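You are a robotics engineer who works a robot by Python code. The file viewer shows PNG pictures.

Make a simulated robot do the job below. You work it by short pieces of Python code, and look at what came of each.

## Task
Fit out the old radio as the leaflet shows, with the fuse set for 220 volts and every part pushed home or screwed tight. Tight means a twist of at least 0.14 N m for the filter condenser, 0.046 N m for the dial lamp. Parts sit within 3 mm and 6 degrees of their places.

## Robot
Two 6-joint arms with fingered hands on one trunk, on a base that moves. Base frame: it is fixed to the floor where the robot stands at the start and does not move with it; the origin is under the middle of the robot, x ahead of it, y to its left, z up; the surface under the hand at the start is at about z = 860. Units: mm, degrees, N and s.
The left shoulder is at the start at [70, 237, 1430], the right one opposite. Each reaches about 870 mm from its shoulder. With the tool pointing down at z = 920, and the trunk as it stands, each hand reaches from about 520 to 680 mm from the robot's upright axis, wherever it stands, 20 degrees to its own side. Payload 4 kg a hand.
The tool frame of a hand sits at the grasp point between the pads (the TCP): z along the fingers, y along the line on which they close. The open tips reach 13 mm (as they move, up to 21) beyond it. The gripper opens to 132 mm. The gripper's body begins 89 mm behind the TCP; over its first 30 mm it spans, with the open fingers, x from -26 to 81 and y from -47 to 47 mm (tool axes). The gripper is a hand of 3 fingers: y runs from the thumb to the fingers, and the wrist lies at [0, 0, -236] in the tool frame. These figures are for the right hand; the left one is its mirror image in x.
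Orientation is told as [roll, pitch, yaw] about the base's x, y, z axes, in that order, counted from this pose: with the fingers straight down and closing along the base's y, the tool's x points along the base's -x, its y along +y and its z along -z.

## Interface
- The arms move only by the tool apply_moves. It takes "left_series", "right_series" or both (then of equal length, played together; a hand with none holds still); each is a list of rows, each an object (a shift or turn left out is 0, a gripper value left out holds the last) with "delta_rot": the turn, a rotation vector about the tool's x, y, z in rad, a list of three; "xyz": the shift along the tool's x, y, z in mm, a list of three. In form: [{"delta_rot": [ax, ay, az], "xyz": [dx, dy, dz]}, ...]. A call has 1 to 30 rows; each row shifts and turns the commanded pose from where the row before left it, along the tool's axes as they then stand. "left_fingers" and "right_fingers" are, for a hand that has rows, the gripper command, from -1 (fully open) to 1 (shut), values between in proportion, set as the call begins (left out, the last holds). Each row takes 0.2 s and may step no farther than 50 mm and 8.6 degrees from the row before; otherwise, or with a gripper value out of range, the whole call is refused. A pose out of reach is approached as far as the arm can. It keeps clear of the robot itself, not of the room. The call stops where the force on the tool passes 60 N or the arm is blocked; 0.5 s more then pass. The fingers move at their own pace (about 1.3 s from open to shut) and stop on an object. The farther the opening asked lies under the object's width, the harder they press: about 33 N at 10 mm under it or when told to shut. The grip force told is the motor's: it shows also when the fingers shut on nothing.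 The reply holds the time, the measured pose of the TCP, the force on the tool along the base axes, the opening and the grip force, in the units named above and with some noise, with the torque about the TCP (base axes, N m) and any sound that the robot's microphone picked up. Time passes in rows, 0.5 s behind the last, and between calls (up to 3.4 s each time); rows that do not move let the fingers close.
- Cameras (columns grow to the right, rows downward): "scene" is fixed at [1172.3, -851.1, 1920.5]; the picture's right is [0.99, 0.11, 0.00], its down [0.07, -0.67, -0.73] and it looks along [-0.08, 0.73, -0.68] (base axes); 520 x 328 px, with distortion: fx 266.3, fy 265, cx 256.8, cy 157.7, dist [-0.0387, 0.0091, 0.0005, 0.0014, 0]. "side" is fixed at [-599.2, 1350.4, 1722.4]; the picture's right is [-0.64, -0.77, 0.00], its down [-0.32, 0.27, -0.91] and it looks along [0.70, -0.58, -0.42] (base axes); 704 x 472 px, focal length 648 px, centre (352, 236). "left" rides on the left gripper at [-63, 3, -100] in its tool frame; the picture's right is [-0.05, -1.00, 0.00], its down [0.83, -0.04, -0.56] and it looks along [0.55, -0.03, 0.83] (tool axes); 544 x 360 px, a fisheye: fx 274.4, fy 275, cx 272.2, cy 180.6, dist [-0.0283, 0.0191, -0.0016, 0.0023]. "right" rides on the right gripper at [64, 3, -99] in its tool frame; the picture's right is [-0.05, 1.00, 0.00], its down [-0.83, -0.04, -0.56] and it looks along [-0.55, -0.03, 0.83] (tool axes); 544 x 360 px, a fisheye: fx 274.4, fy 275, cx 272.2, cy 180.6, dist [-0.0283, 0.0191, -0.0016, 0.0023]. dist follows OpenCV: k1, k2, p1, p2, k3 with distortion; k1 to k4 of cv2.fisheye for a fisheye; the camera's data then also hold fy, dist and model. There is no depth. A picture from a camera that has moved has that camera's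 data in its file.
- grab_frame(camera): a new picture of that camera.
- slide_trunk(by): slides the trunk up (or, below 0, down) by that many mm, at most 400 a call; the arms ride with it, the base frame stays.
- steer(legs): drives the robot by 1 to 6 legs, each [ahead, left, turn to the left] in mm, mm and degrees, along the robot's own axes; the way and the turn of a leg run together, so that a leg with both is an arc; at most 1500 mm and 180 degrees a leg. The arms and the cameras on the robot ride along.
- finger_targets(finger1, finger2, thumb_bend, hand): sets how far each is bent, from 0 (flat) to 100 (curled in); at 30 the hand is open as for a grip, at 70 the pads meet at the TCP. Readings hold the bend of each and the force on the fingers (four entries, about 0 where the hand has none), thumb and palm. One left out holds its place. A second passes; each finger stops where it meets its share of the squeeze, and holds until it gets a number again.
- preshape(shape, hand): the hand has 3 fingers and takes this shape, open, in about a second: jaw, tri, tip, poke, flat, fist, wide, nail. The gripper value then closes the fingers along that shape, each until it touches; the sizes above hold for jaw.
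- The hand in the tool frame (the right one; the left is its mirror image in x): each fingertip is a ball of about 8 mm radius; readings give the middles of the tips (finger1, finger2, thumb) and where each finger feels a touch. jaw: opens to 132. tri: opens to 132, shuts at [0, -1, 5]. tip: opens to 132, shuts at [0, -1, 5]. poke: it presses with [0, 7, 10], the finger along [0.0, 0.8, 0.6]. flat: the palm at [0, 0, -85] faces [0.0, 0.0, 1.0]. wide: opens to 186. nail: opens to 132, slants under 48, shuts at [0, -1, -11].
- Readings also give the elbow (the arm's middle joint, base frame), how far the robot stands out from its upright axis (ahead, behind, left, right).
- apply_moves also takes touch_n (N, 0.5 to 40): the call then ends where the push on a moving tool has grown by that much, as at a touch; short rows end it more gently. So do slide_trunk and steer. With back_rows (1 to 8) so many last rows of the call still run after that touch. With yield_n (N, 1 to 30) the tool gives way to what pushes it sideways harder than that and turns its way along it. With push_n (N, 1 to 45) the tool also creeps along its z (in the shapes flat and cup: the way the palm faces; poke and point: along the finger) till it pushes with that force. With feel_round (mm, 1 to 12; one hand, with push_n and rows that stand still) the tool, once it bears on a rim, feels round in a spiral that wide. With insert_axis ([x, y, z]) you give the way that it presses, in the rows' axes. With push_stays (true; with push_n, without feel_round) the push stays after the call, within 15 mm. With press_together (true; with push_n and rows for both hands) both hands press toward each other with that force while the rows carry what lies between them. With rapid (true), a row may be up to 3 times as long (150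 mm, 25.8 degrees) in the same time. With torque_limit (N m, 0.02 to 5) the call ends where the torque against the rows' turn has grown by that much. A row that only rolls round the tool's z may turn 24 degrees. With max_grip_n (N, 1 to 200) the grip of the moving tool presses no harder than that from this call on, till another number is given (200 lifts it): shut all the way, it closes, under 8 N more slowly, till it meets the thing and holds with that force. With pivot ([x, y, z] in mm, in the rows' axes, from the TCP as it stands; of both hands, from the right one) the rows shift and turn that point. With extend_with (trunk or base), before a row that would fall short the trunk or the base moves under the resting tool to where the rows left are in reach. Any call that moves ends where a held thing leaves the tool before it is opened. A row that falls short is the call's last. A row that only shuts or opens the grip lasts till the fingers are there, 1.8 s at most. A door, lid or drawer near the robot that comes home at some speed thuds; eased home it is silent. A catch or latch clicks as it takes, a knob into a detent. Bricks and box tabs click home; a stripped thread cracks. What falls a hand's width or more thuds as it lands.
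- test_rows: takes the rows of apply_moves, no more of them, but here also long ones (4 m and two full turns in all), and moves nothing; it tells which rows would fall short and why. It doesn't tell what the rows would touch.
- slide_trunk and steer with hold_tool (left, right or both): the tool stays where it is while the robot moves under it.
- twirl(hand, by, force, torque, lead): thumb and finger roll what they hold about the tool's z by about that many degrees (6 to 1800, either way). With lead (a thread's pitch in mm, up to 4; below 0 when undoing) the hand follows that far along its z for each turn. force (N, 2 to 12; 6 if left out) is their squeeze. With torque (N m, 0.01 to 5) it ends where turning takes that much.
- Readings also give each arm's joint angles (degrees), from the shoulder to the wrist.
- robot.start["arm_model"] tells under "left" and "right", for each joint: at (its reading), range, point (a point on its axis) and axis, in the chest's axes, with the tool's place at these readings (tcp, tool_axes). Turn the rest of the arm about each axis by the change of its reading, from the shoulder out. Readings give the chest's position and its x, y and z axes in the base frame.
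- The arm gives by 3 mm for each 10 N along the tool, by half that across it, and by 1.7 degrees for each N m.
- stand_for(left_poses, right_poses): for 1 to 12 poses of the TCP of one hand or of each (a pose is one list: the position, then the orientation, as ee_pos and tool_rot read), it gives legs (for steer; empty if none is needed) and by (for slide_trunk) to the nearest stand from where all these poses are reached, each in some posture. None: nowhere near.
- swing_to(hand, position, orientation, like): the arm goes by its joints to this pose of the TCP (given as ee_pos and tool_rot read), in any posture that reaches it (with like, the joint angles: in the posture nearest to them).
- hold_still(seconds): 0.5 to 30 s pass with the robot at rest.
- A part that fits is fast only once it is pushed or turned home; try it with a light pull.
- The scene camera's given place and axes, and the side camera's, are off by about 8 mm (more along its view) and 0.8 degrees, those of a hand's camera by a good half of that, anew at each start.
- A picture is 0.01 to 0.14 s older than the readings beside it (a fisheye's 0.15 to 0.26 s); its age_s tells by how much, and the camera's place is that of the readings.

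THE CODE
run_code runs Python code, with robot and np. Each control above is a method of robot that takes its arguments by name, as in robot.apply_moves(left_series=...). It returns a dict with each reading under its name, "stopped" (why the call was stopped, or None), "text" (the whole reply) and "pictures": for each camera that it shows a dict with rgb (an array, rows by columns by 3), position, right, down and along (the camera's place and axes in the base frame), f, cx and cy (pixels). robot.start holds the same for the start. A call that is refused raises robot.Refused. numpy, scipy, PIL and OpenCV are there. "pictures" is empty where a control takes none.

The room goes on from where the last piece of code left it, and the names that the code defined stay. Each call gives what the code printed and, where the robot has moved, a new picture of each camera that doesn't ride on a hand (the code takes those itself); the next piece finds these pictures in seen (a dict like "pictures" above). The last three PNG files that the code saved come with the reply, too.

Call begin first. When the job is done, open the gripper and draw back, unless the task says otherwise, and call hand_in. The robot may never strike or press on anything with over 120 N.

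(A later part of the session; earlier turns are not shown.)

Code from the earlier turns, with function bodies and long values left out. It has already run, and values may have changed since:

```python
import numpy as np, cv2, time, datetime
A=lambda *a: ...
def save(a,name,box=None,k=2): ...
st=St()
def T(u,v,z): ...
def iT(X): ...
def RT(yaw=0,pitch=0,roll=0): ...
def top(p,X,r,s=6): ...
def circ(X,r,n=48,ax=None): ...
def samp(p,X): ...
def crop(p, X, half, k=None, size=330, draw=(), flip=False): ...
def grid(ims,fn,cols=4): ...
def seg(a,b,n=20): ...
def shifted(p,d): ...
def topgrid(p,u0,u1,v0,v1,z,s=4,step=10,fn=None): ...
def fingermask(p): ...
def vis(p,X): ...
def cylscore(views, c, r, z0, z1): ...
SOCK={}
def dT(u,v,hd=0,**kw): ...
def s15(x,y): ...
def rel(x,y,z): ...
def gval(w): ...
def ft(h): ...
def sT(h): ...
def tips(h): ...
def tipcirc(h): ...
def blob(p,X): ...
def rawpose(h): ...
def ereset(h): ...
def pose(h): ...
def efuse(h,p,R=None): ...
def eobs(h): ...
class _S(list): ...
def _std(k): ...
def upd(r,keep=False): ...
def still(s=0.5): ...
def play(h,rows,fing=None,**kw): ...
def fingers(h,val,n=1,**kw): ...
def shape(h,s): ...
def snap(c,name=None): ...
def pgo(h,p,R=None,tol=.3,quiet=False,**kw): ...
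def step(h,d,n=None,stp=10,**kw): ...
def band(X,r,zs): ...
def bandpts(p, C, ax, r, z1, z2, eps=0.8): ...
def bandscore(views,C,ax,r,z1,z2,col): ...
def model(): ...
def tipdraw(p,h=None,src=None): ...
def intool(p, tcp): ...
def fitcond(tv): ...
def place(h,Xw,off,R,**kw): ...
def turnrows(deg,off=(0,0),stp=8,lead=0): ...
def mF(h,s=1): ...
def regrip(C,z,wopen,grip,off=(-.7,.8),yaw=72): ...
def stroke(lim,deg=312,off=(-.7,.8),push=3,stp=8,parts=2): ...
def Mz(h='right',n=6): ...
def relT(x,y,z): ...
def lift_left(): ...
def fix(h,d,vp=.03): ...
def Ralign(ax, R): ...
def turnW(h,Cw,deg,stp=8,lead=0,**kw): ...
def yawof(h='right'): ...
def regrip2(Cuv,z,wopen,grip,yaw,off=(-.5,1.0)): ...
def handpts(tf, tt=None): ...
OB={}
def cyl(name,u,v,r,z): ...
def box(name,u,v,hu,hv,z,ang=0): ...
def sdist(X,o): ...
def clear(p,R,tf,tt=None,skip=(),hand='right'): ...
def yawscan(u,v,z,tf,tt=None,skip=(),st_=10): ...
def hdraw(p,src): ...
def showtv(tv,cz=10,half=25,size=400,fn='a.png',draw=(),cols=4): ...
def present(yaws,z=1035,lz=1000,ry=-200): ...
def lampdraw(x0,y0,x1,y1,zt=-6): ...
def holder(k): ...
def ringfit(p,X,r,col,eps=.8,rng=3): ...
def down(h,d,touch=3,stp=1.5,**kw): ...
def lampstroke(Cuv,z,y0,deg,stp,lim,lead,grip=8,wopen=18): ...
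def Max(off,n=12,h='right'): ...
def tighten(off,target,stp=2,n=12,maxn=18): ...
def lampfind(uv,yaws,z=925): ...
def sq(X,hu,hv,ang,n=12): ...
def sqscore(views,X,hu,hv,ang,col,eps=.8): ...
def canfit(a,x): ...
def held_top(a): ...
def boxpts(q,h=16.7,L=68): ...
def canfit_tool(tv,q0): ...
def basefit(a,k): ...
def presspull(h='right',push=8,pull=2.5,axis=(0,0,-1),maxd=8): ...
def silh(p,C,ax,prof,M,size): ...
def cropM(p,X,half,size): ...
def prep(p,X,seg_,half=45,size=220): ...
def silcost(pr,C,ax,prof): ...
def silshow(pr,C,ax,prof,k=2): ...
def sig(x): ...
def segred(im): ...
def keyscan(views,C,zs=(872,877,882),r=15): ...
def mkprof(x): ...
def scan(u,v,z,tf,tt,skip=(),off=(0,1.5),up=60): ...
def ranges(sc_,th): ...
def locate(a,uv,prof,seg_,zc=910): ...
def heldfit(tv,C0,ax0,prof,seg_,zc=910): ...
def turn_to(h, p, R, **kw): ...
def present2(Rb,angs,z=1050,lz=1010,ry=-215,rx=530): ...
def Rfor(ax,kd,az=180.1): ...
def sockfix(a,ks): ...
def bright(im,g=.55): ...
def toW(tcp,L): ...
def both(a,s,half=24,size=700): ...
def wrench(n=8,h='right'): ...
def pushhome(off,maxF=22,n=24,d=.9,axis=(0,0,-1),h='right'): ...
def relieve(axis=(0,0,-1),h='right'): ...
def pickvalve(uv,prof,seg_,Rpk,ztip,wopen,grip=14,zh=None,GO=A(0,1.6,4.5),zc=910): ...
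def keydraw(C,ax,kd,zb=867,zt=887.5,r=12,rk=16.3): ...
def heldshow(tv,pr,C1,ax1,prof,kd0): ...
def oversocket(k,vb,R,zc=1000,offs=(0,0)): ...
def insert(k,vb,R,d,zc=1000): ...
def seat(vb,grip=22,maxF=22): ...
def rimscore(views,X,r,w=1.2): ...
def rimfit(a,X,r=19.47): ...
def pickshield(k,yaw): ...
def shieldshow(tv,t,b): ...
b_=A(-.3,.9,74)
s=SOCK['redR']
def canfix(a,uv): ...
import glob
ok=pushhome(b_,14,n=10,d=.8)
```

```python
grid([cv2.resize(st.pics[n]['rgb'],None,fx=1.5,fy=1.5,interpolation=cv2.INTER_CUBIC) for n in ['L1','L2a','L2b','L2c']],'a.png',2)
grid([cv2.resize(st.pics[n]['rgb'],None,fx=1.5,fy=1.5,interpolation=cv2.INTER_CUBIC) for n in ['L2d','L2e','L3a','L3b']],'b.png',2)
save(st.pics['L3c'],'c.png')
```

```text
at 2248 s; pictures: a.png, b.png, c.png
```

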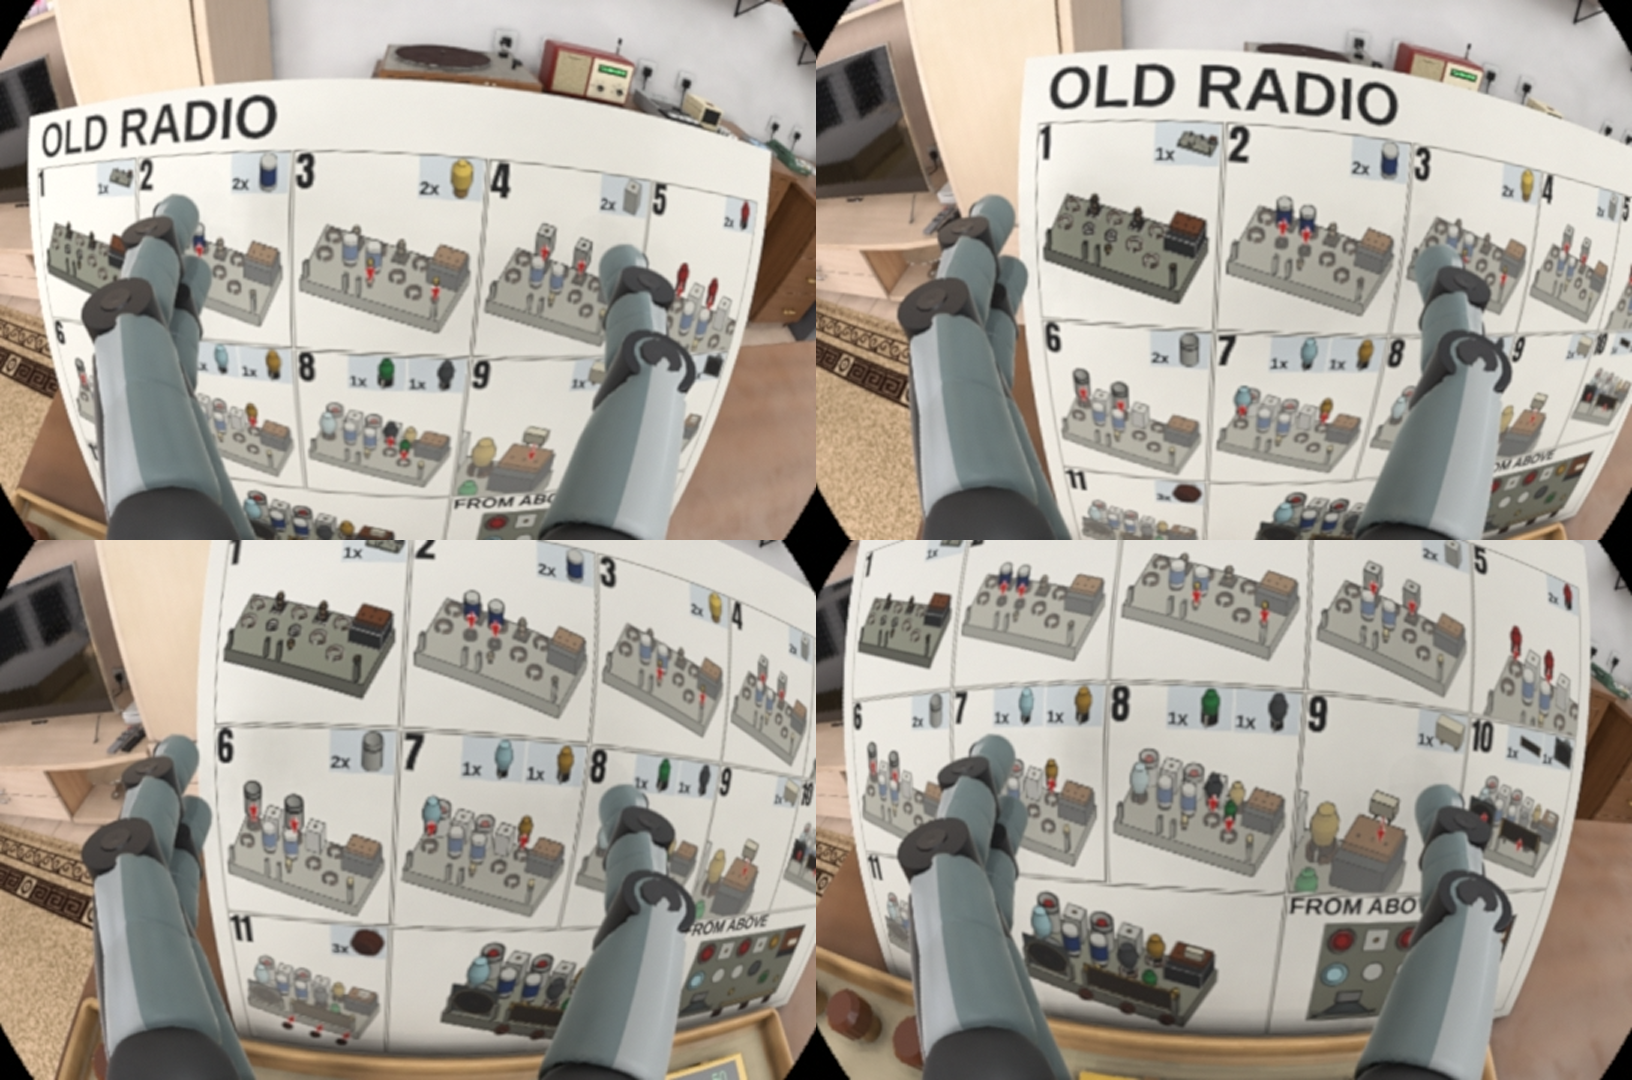

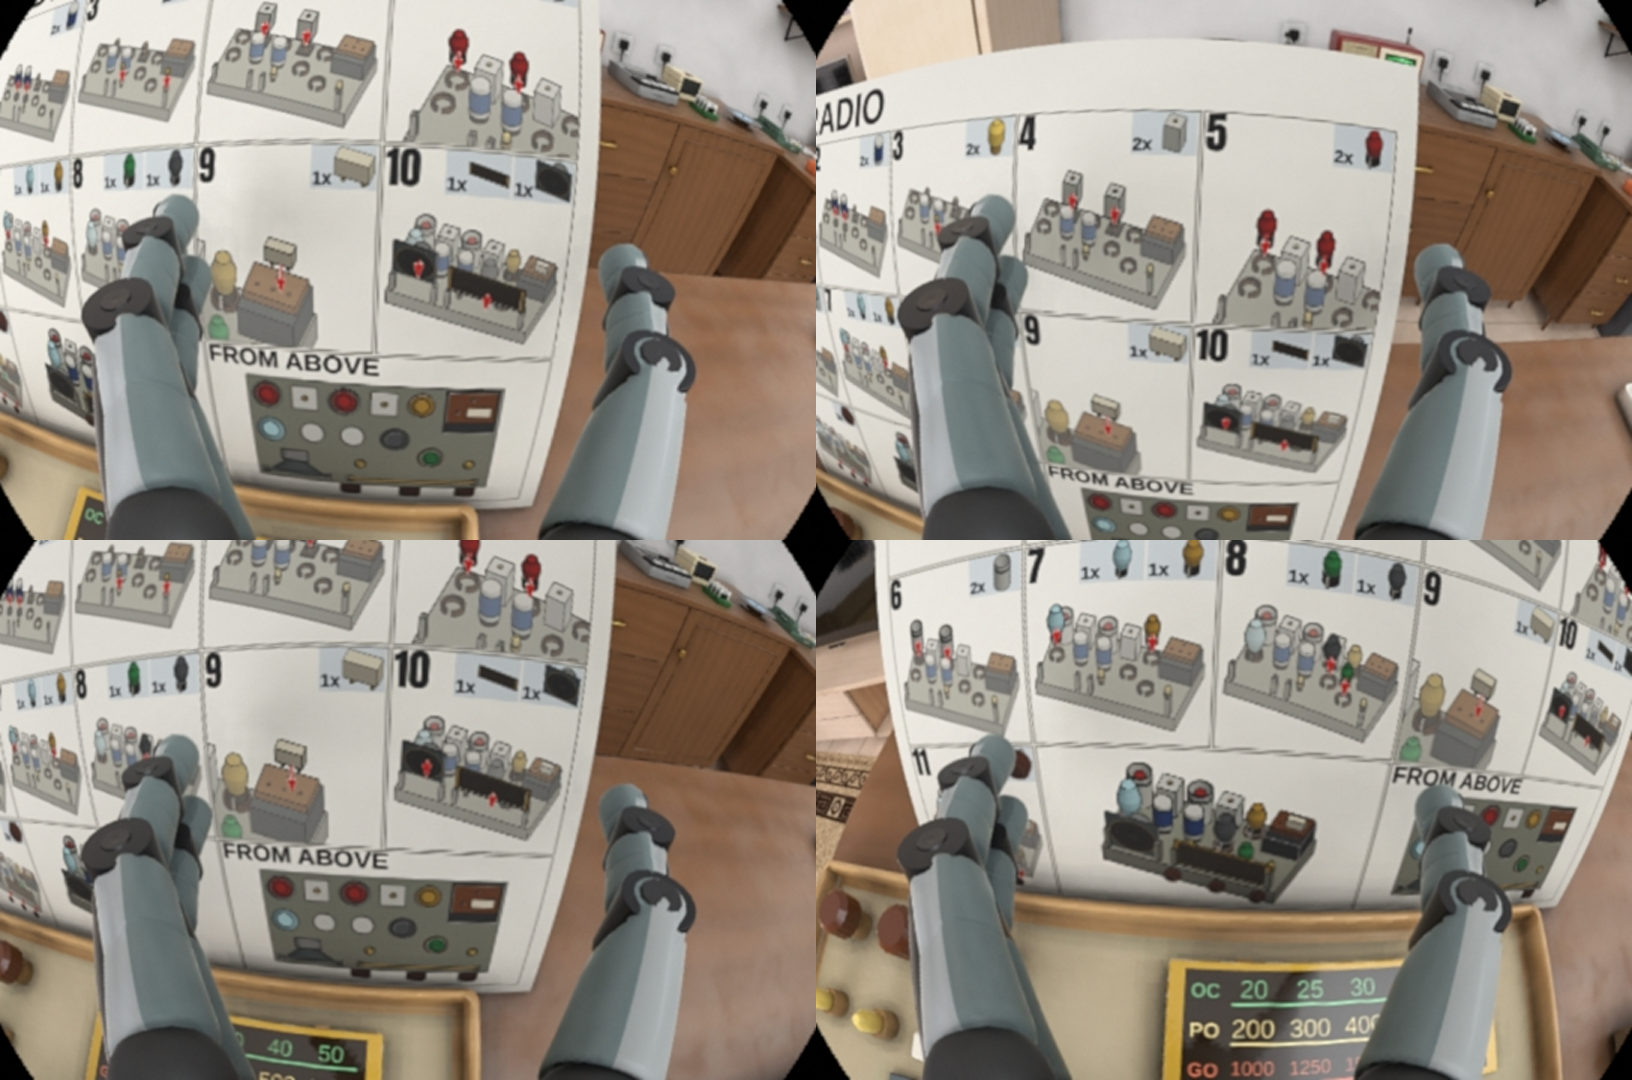

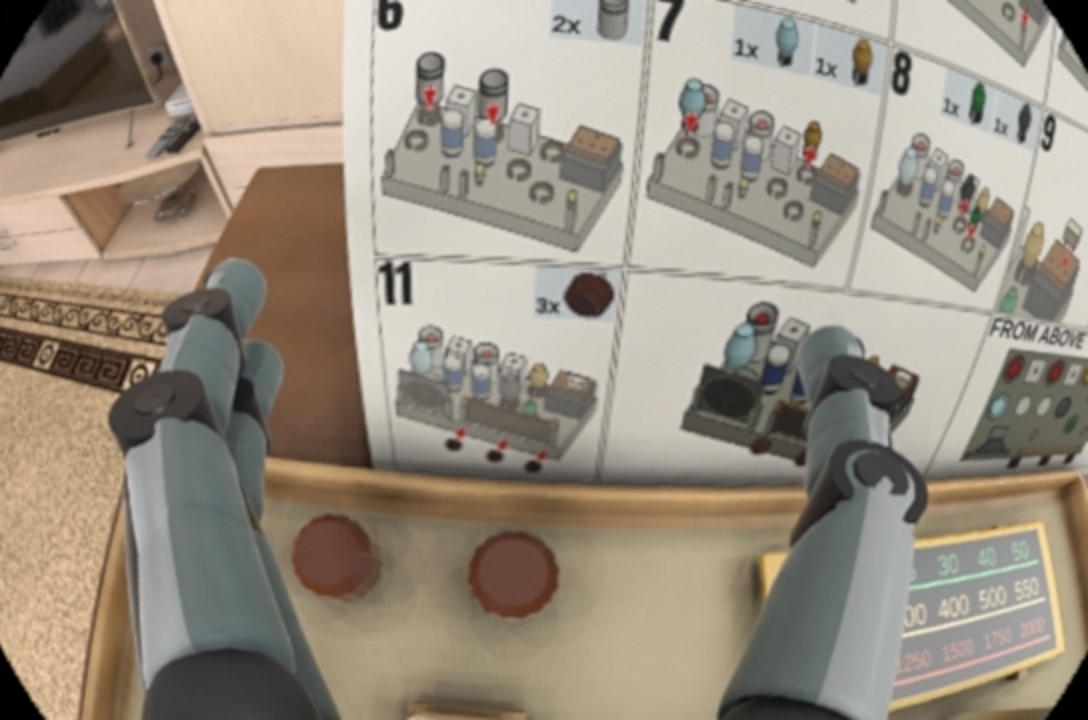

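```python
fingers('right',gval(44),n=3); still(1); ft('right'); sT('right')
r=step('right',(0,0,14),stp=2,touch_n=2.5); ft('right')
if not r['stopped']:
    step('right',(0,0,25),stp=8); still()
    a=snap('right'); d=rimfit(a,T(s[0],s[1],981.3)); print(d)
    l=snap('left')
    dr=[circ(T(s[0],s[1],981.3),19.47)]
    grid([crop(a,T(s[0],s[1],975),45,size=500,draw=dr),crop(l,T(s[0],s[1],960),55,size=500,draw=dr)],'a.png',2)
```

```text
w 43.8 g 0.0 tips [[11.6, 30.3, 5.7], [-12.2, 30.0, 5.2], [0.5, -31.1, 4.7]] ff [0.0, 0.0, 0.0, 0.1, 0.0, 0.0] {}
right t 2250.5 uvz [ 524.7 -200.9  978.9] rpy [   0.1    0.  -112.9] F [ 0.5 -0.8  0.1] M [-0.01, 0.002, 0.02] w 43.8 g 0.0 q [ 27   5   0  69   4 -95  21]
 w 43.8 g 0.0 tips [[11.6, 30.3, 5.7], [-12.2, 30.0, 5.2], [0.5, -31.1, 4.7]] ff [0.0, 0.0, 0.1, 0.0, 0.0, 0.0] {}
[-0.39  0.14]
at 2254 s; pictures: scene, side, a.png
```

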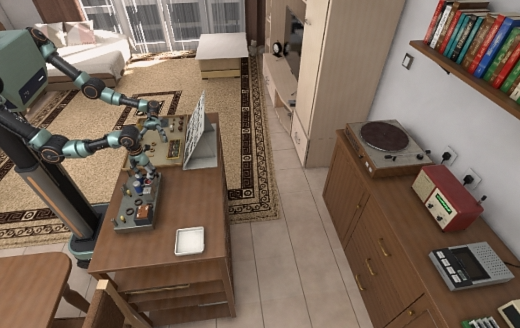

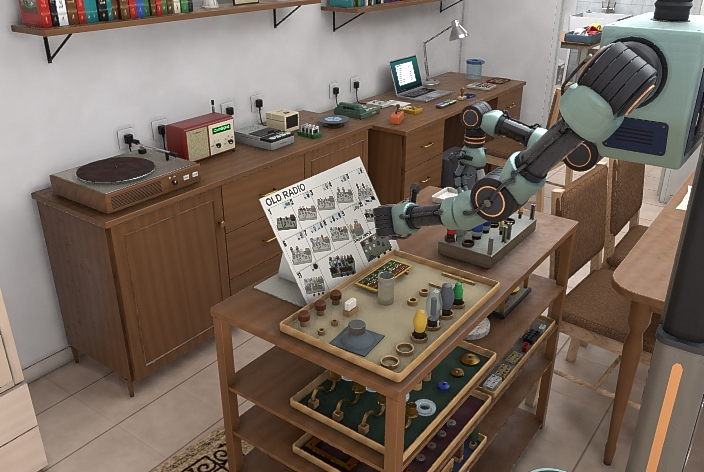

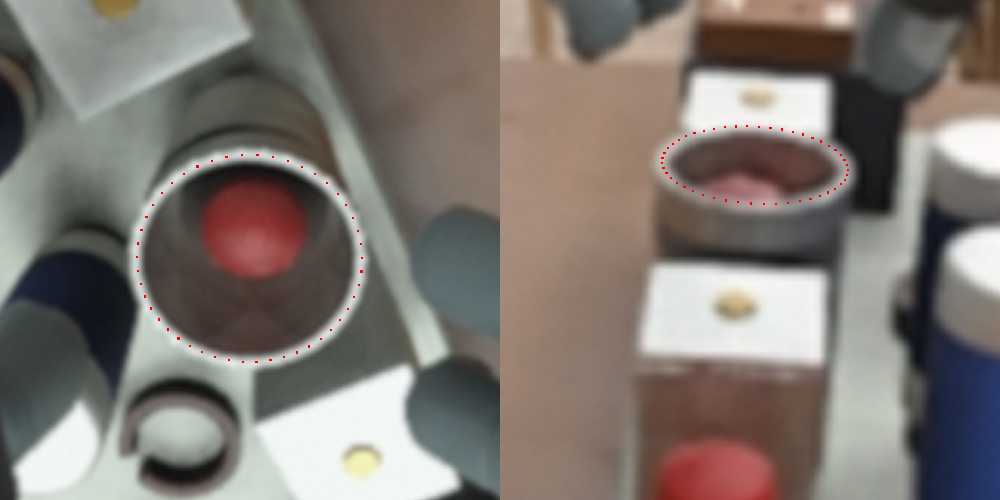

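```python
del OB['shA']; cyl('shR',s[0],s[1],20.3,981.5)
pgo('right',relT(550,-290,1060),RT(-100),quiet=True); lift_left()
dT(-30,540)
print(ranges(scan(520.3,249,939,33,34,skip=('shB',)),5))
tv,t_=pickshield('shB',-90)
b_=t_+A(0,0,75.8); shieldshow(tv,t_,b_); print(t_,b_)
```

```text
base [-160.6  507.2   13.9]
base uv [-33.13 530.99]
['75..-260 (best -75: 60.0)']
offset [1.06 1.01]
right t 2273.9 uvz [519.7 249.2 938.6] rpy [  0.   0. -90.] F [ 0.1  0.3 -0.1] M [-0.017, 0.015, 0.0] w 34.6 g 16.1 q [ 26   6   0  61   5 -87  -2]
 w 34.6 g 16.1 tips [[12.2, 22.8, 5.2], [-12.1, 23.7, 5.5], [0.8, -24.7, 4.0]] ff [7.5, 6.7, 0.0, 0.0, 14.1, 0.0] {'right_touch': [[9.3, 18.4, 4.3], [-9.7, 19.4, 4.7], [-0.2, -19.0, 2.5]]}
 w 34.6 g 15.6 tips [[12.2, 22.8, 5.2], [-12.1, 23.7, 5.5], [0.8, -24.7, 4.0]] ff [7.6, 7.0, 0.1, 0.0, 14.3, 0.1] {'right_touch': [[8.6, 18.2, 4.8], [-9.6, 18.8, 4.2], [0.7, -18.7, 3.1]]}
rim [-0.2   0.09]
[-0.2   0.09 -2.8 ] [-0.2   0.09 73.  ]
at 2298 s; pictures: scene, side, a.png
```

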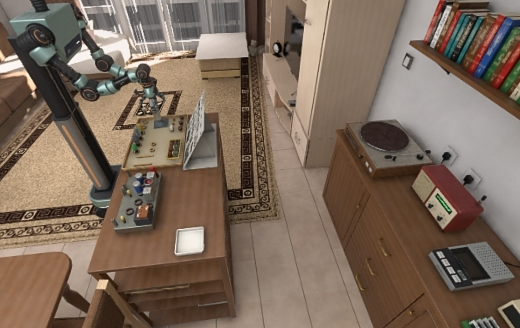

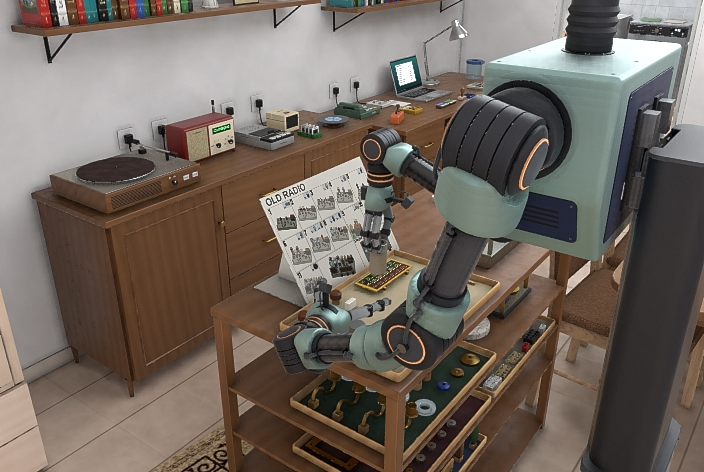

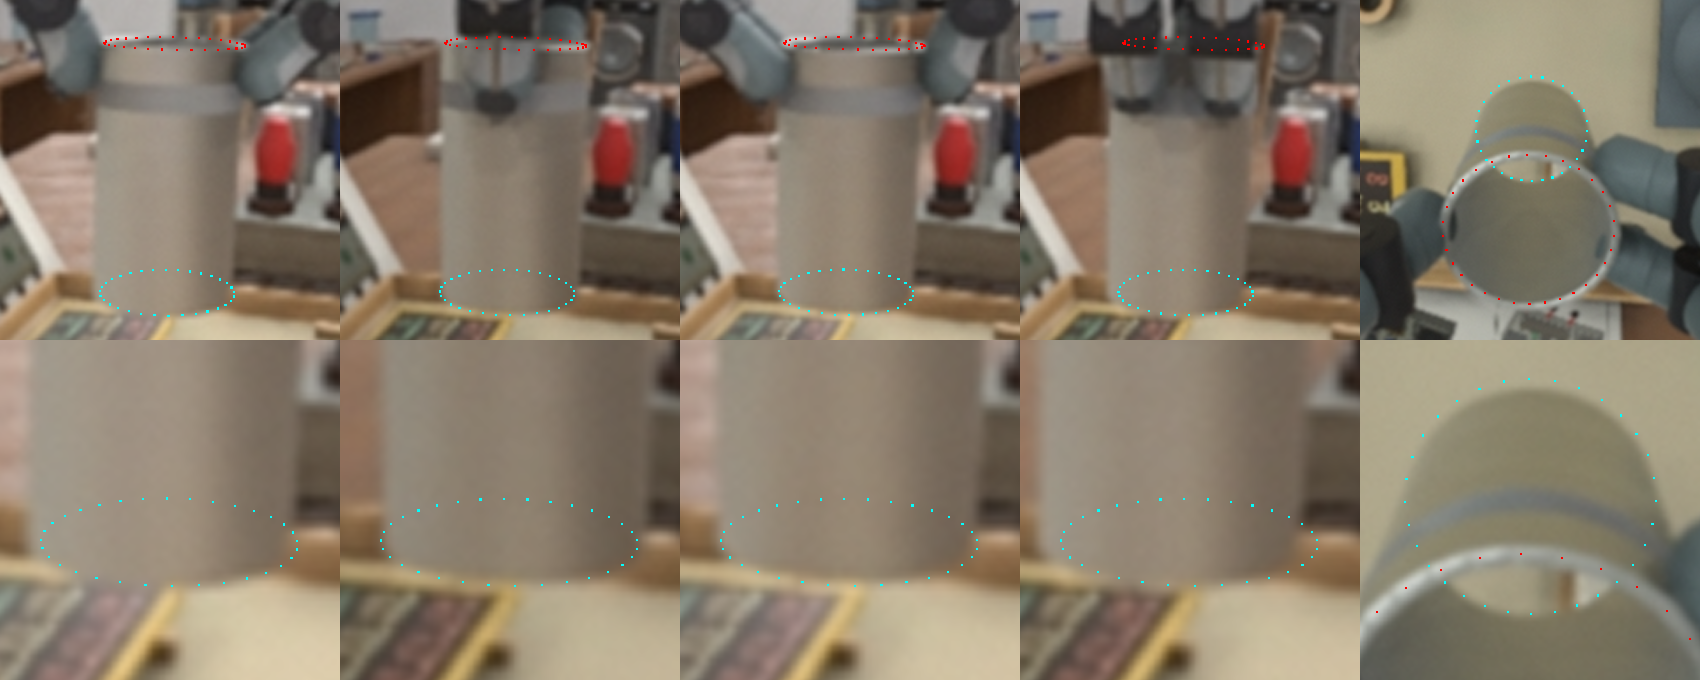

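```python
b_=A(-1.5,-.3,73.6); t_=A(-1.0,0,-2.2); del OB['shB']
lift_left(); turn_to('right',relT(555,-290,1064),RT(-80),quiet=True)
dT(-35,190)
s=SOCK['redL']; R=Ralign(b_-t_,RT(-80)); print(ranges(scan(s[0],s[1],978,32,33,skip=('redL',),off=(-1,0)),1))
pgo('right',T(s[0]-3,s[1]-24,1064),R)
a=snap('right'); d1=sockfix(a,['redL']); d2=canfix(a,(524.7,-150.3)); d3=sockfix(a,['glass']); print(d1,d2,d3)
grid([bright(crop(a,T(s[0]-20,s[1],930),70,size=800,draw=[circ(T(s[0],s[1],915.7),18),circ(T(*SOCK['glass'][:2],915.7),18),sq(T(524.7,-150.3,974.2),16.7,16.7,0)]))],'a.png',1)
```

```text
base [-77.4 185.8  14.7]
base uv [-30.15 199.01]
['75..45 (best 75: 21.0)', '-40..-120 (best -80: 25.3)', '-245..-260 (best -260: 11.9)']
right t 2311.2 uvz [ 522.1 -123.5 1063.6] rpy [  0.2   0.4 -80. ] F [ 0.5 -0.1  0.1] M [-0.046, 0.022, 0.02] w 33.5 g 16.0 q [  27   11    0   83   10 -110  -11]
[ 1.13 -3.59] [ 3.86 -4.68] [-0.08 -1.02]
at 2311 s; pictures: scene, side, a.png
```

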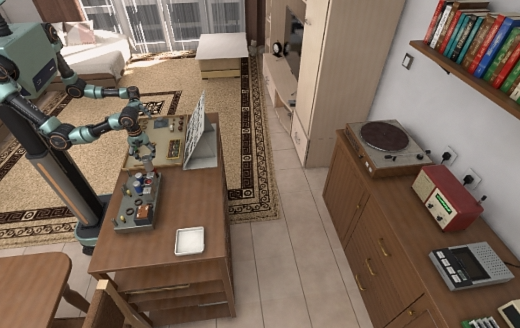

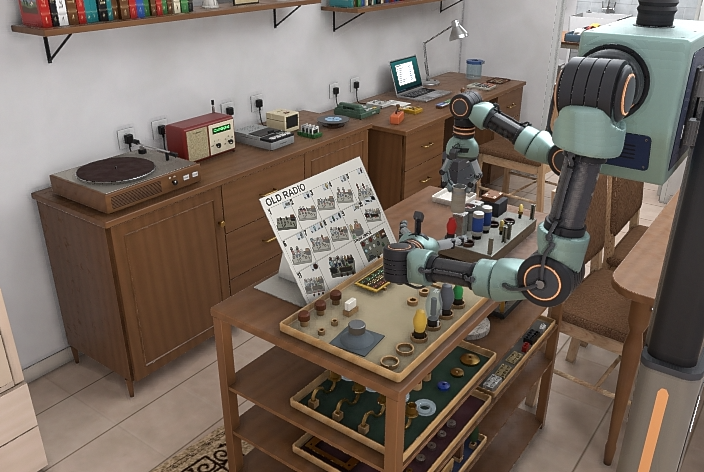

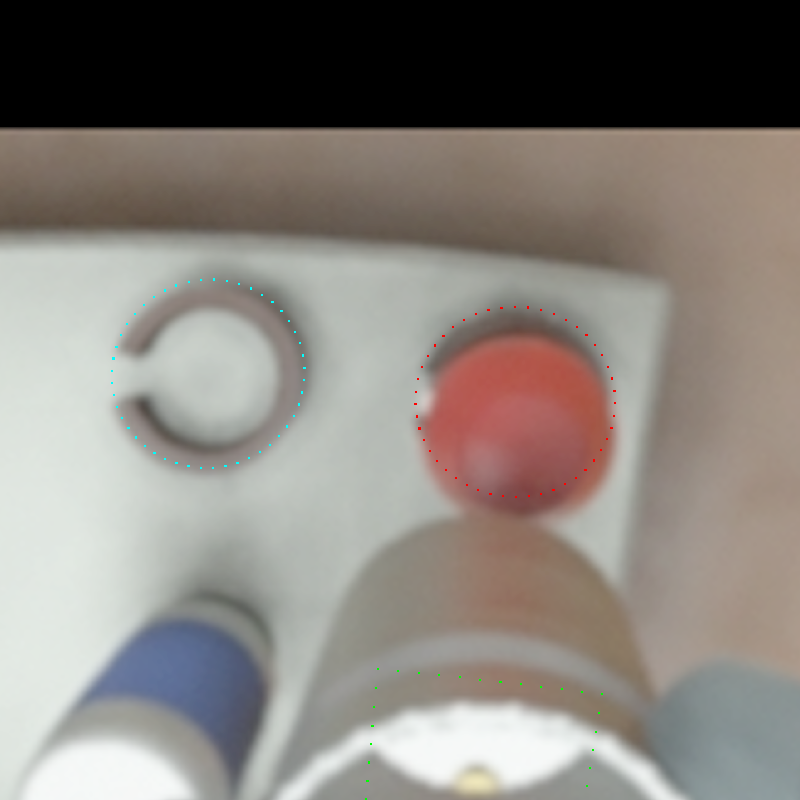

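```python
fix('right',-T(0,-.9,0))
place('right',T(s[0],s[1],988),b_,R)
r=down('right',30,2.5,1.5)
if not r['stopped']:
    place('right',T(s[0],s[1],958),b_,R,quiet=True); r=down('right',38,2.5,2)
if not r['stopped']:
    place('right',T(s[0],s[1],919.5),b_,R,quiet=True); r=down('right',13,2.5,.8)
tp,tR=pose('right'); print('bottom',iT(tp+tR@b_)); ft('right')
```

```text
right t 2312.7 uvz [ 525.1  -97.9 1061.4] rpy [  0.2   0.4 -80. ] F [ 0.3 -0.2 -0.7] M [-0.024, 0.027, 0.03] w 33.5 g 16.3 q [  28    7    0   82    6 -110  -10]
right t 2318.0 uvz [ 524.9  -98.3 1031.7] rpy [  0.2   0.4 -80. ] F [ 0.   0.  -0.2] M [0.002, -0.032, -0.01] w 33.5 g 16.0 q [  26    7    0   79    6 -105  -11]
  meanF [ 0.04  0.23 -0.16]
right t 2324.1 uvz [525.  -97.5 994. ] rpy [  0.2   0.4 -80. ] F [ 0.2 -0.   0. ] M [0.034, 0.012, 0.04] w 33.5 g 16.4 q [ 26   6   0  73   5 -98 -11]
  meanF [ 0.09 -0.05 -0.31]
STOPPED: stopped in row 7 (right hand): the force on the tool changed by as much as was asked; the commanded pose now lies on the row's line, as far along as the tool got
  !! stopped in row 7 (right hand): the force on the tool changed by as much as was asked; the commanded pose now lies on the row's line, as far along as the tool got
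right t 2328.0 uvz [525.2 -97.6 989.2] rpy [  0.2   0.4 -80. ] F [-0.2  0.5  0.7] M [0.017, -0.015, -0.01] w 33.7 g 16.2 q [ 26   6   0  72   5 -98 -11]
  meanF [ 0.01 -0.02 -0.34]
bottom [525.35 -98.63 915.61]
 w 33.7 g 16.2 tips [[11.7, 23.1, 4.6], [-12.1, 23.7, 5.5], [0.2, -26.1, 4.3]] ff [8.0, 7.6, 0.0, 0.1, 15.0, 0.1] {'right_touch': [[8.7, 17.4, 4.8], [-9.1, 19.3, 5.2], [0.2, -18.8, 3.7]]}
at 2328 s; pictures: scene, side
```

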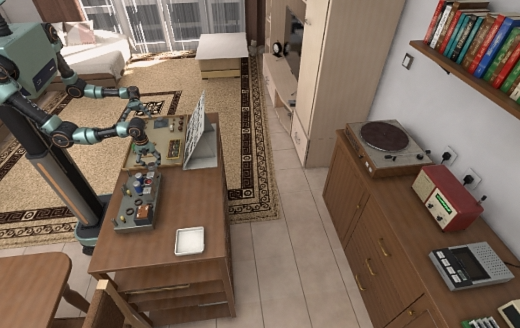

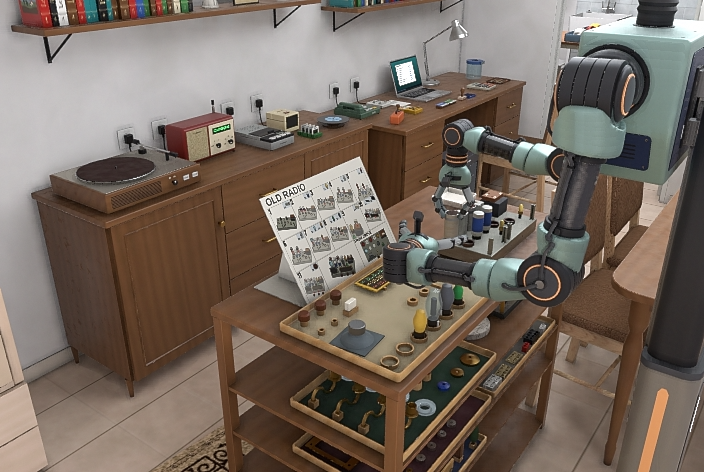

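```python
F0,M0=wrench(10)
a=snap('right'); tp,tR=pose('right')
step('right',(0,0,-1.6),stp=.8); F1,M1=wrench(10); print(F0,M0,F1,M1)
dF=F1-F0; dM=(M1-M0)*1000; rz=-73.6
print('contact u,v from TCP', (rz*dF[0]-dM[1])/dF[2], (dM[0]+rz*dF[1])/dF[2], iT(rawpose('right')[0]))
step('right',(0,0,3),stp=1); still()
a=snap('right'); tp,tR=pose('right'); print(sockfix(a,['glass']),canfix(a,(524.7,-150.3)))
dr=[circ(tp+tR@b_,20.3),circ(T(s[0],s[1],905.4),18),circ(T(*SOCK['glass'][:2],915.7),18)]
grid([bright(crop(a,T(s[0]-20,s[1],920),60,size=700,draw=dr))],'a.png',1)
```

```text
[-0.02  0.03 -0.05] [ 0.   -0.01  0.01] [ 0.04 -0.15 -0.22] [-0.   -0.    0.01]
contact u,v from TCP 58.918921424391485 -50.3357916379089 [525.73 -99.54 989.3 ]
[ 0.29 -0.36] [ 0.71 -0.01]
at 2340 s; pictures: scene, side, a.png
```

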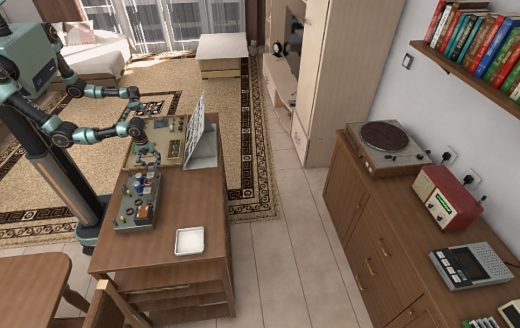

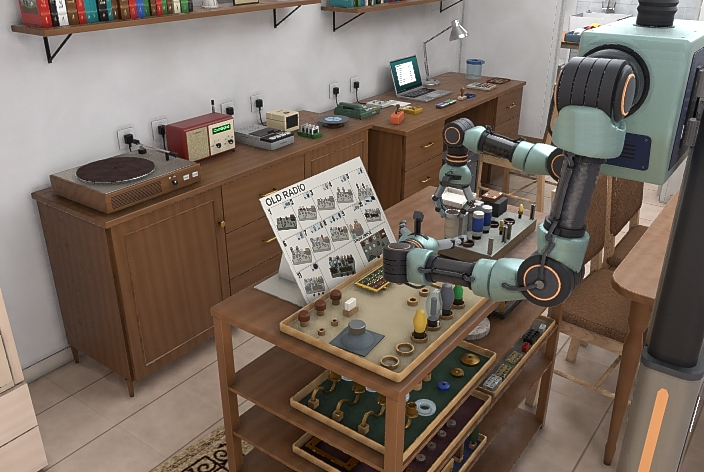

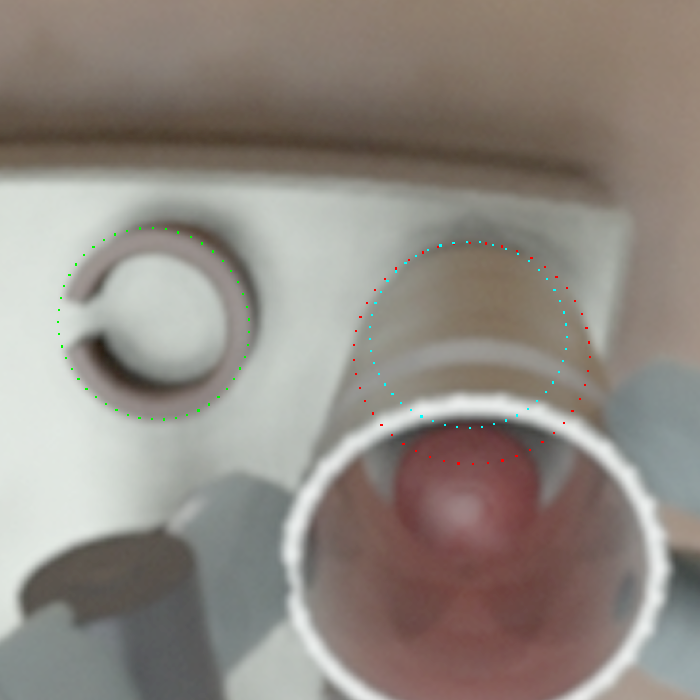

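```python
fix('right',-T(.4,-.25,0))
place('right',T(s[0],s[1],917),b_,R,quiet=True); r=down('right',11,2.5,.7)
tp,tR=pose('right'); print('bottom',iT(tp+tR@b_)); ft('right')
```

```text
STOPPED: stopped in row 7 (right hand): the force on the tool changed by as much as was asked; the commanded pose now lies on the row's line, as far along as the tool got
  !! stopped in row 7 (right hand): the force on the tool changed by as much as was asked; the commanded pose now lies on the row's line, as far along as the tool got
right t 2344.1 uvz [525.1 -98.3 990. ] rpy [  0.2   0.4 -80. ] F [ 1.1 -0.6  0.3] M [-0.01, 0.002, 0.01] w 33.7 g 15.6 q [ 26   6   0  72   5 -98 -11]
  meanF [-0.01  0.31 -0.1 ]
bottom [525.22 -99.33 916.44]
 w 33.7 g 15.6 tips [[11.7, 23.1, 4.6], [-12.1, 23.7, 5.5], [0.2, -26.1, 4.3]] ff [8.7, 7.5, 0.0, 0.0, 15.1, 0.0] {'right_touch': [[9.0, 17.5, 4.9], [-9.1, 19.2, 4.7], [0.4, -19.8, 3.4]]}
at 2344 s; pictures: scene, side
```

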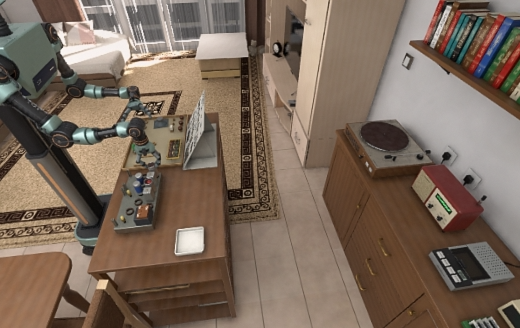

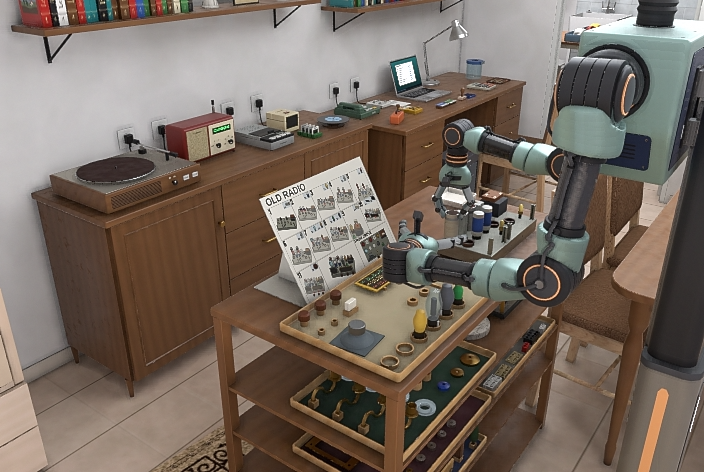

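```python
def bear(off,Ft=3,axis=(0,0,-1),n=10,d=.7,h='right',nw=10):
    F0,M0=wrench(nw,h); ax=A(axis)
    for i in range(n):
        step(h,ax*d); still(.5); F=iT(st.r[h+'_mean force']); print(i,F,iT(rawpose(h)[0]+rawpose(h)[1]@off).round(1))
        if -F@ax>Ft: break
    F1,M1=wrench(nw,h); return F1-F0,(M1-M0)*1000,(i+1)*d
dF,dM,dd=bear(b_); rz=-73.6
print(dF,dM,'contact u,v from TCP', (rz*dF[0]-dM[1])/dF[2], (dM[0]+rz*dF[1])/dF[2]); ft('right')
```

```text
0 [ 0.07 -0.11  0.24] [526.  -99.5 916.1]
1 [ 0.49 -0.03  0.4 ] [524.8 -99.5 915.5]
2 [-0.12  0.43 -0.4 ] [ 525.1 -101.   913.8]
3 [ 0.34  0.12 -0.16] [524.7 -99.6 914.5]
4 [ 0.34  0.09 -0.56] [524.6 -99.5 914.4]
5 [-0.32 -0.26 -0.42] [ 524.9 -100.7  912.4]
6 [-0.32  0.58 -0.34] [526.2 -99.2 912.5]
7 [ 0.31  0.03 -0.39] [526.1 -98.5 911.3]
8 [-0.27  0.1   0.04] [ 526.5 -100.1  910.5]
9 [ 0.28  0.15 -0.27] [ 526.4 -100.4  910.4]
[-0.2   0.17  0.01] [-8.25 -0.01  3.  ] contact u,v from TCP 1448.9780086285302 -2042.9024397926805
 w 33.7 g 15.6 tips [[11.7, 23.1, 4.6], [-12.1, 23.7, 5.5], [0.2, -24.9, 4.4]] ff [7.4, 8.0, 0.0, 0.0, 14.8, 0.1] {'right_touch': [[8.9, 17.9, 4.9], [-9.2, 19.1, 4.8], [0.5, -19.0, 3.9]]}
at 2364 s; pictures: scene, side
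```

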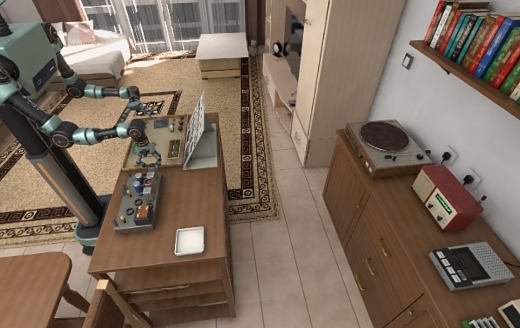

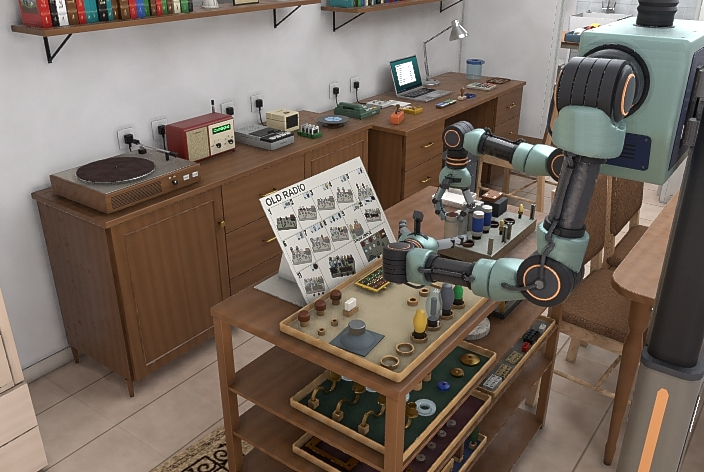

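```python
ok=pushhome(b_,11,n=18,d=.8); print(ok); ft('right')
relieve()
```

```text
0 [ 0.12  0.37 -0.06] [ 524.5 -100.3  909.2] 33.7 15.8
1 [ 0.23  0.44 -0.41] [ 525.2 -100.2  907.1] 33.7 15.3
2 [-0.38  0.4   0.02] [ 525.2 -100.2  907.1] 33.7 15.8
3 [-0.14  0.2  -0.02] [525.3 -99.9 905.6] 33.7 16.5
4 [-0.07 -0.08 -0.21] [525.2 -99.8 905.5] 33.7 15.6
5 [-0.03 -0.04 -0.17] [ 525.1 -100.3  905.5] 33.6 15.7
6 [-0.63  0.03  1.17] [ 525.3 -100.2  904.1] 33.6 15.8
7 [ 0.38 -0.75  2.97] [525.1 -99.6 904.6] 33.6 16.2
8 [ 0.12 -0.51  3.05] [525.1 -99.6 904.6] 33.6 16.5
9 [-1.17 -0.21  5.5 ] [525.5 -99.7 904.4] 33.9 15.9
10 [-0.97 -0.75  6.96] [525.6 -99.5 904.2] 34.7 16.3
11 [-1.   -1.32  7.02] [525.6 -99.5 904.2] 34.7 16.1
12 [-1.1  -1.6   8.88] [525.3 -99.6 903.2] 34.3 15.8
13 [-1.76 -0.66 11.49] [525.4 -99.6 903. ] 34.9 16.0
False
 w 34.9 g 16.0 tips [[11.7, 23.1, 4.6], [-11.7, 23.9, 3.7], [-0.3, -26.2, 2.6]] ff [8.4, 8.3, 0.0, 0.1, 17.6, 0.0] {'right_touch': [[9.0, 17.9, 4.7], [-9.1, 18.6, 4.2], [0.0, -20.2, 3.5]]}
relieved [ 0.19 -0.39  1.96]
at 2380 s; pictures: scene, side
```

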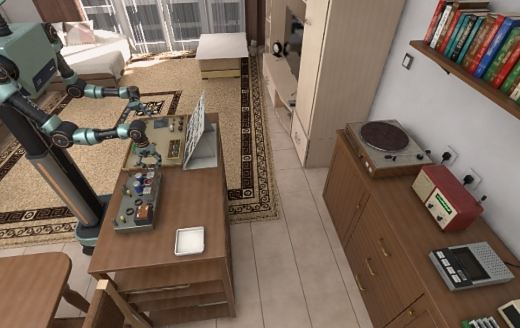

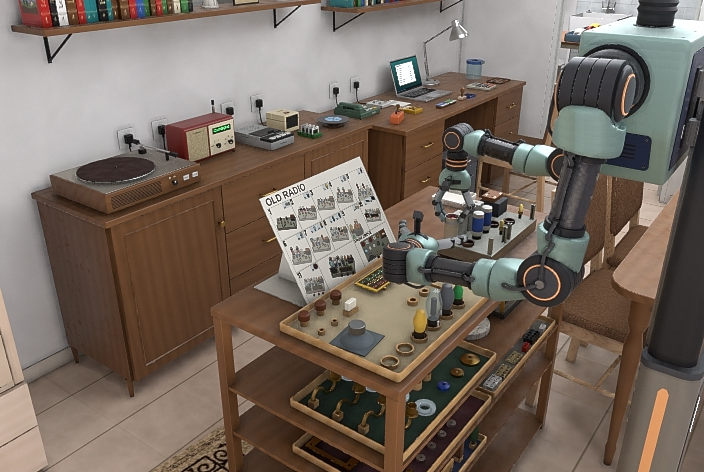

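```python
F0,M0=wrench(6)
tp,tR=pose('right'); Cw=tp+tR@t_
r=turnW('right',Cw,32,stp=3,torque_limit=.08); print(yawof()); F1,M1=wrench(6); print(F0,M0,F1,M1)
for i in range(4):
    step('right',(0,0,.7)); still(.6); print(iT(st.r['right_mean force']), iT(rawpose('right')[0]).round(1), st.r['right_width'])
```

```text
-112.19999999999995
[-0.28 -0.39  2.07] [ 0.01 -0.01  0.02] [-1.15  0.26  2.08] [0.   0.02 0.01]
[-1.29 -0.6  -0.11] [526.6 -98.1 977.8] 34.4
[-0.94 -0.04 -0.26] [526.9 -98.5 978. ] 34.4
[-0.37 -0.04 -0.09] [526.4 -98.8 978.8] 34.4
[-0.19  0.04 -0.15] [526.2 -98.5 979.2] 34.4
at 2393 s; pictures: scene, side
```

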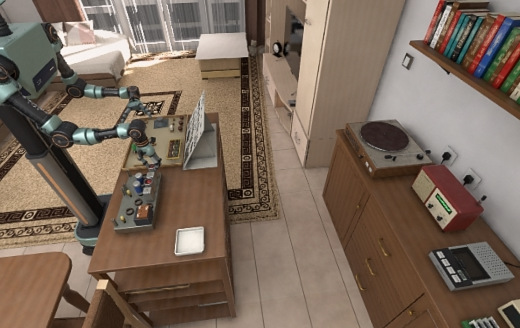

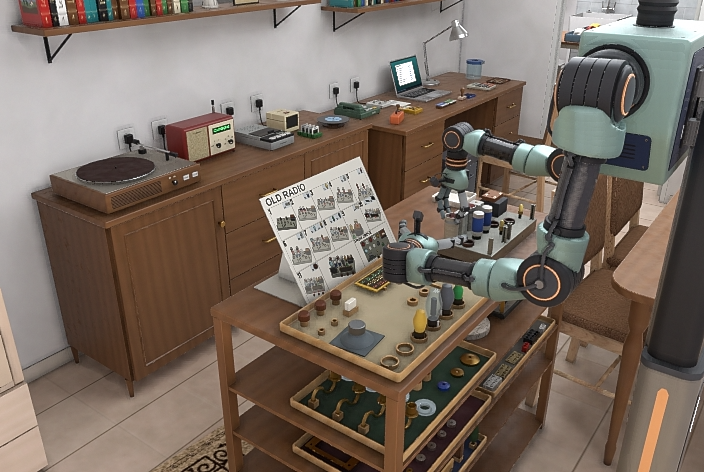

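```python
for i in range(8):
    step('right',(0,0,-.7)); still(.6); F=iT(st.r['right_mean force'])
    if F[2]>1.5: break
print(F)
fingers('right',gval(46),n=3); still(1); ft('right'); sT('right')
r=step('right',(0,0,14),stp=2,touch_n=2.5); ft('right')
if not r['stopped']:
    step('right',(0,0,25),stp=8); still()
    pgo('left',T(500,60,1030),RT(-88,-76),quiet=True)
    a=snap('right'); d=rimfit(a,T(s[0],s[1],981.3)); print(d,sockfix(a,['glass']))
    l=snap('left')
    dr=[circ(T(s[0],s[1],981.3),19.47),circ(T(s[0],s[1],905.4),20.3)]
    grid([crop(a,T(s[0],s[1],975),45,size=600,draw=dr),crop(l,T(s[0],s[1],945),65,size=600,draw=dr)],'a.png',2)
cyl('shL',s[0],s[1],20.3,981.5)
```

```text
[-1.21 -0.41  1.83]
 w 46.2 g 0.1 tips [[12.4, 31.2, 5.8], [-11.8, 29.9, 5.0], [-0.8, -32.3, 4.0]] ff [0.0, 0.0, 0.0, 0.0, 0.0, 0.0] {}
right t 2400.2 uvz [526.5 -98.1 976.5] rpy [   0.3    0.4 -112.2] F [-0.3  0.1 -0.6] M [0.007, -0.012, -0.01] w 46.2 g 0.1 q [ 26   6   0  70   5 -95  21]
 w 46.2 g 0.0 tips [[12.4, 31.2, 5.8], [-11.8, 29.9, 5.0], [-0.8, -32.3, 4.0]] ff [0.0, 0.0, 0.1, 0.0, 0.1, 0.0] {}
  !! left hand out of reach, approached as far as the arm can: row 6 (row 6: the arm would meet the robot's body; short by 14.0 mm and 1.0 degrees)
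  !! left hand out of reach, approached as far as the arm can: row 1 (row 1: the arm would meet the robot's body; short by 17.0 mm and 1.0 degrees)
  !! left hand out of reach, approached as far as the arm can: row 1 (row 1: the arm would meet the robot's body; short by 20.0 mm and 1.0 degrees)
[ 0.91 -0.15] [ 0.06 -0.36]
at 2407 s; pictures: scene, side, a.png
```

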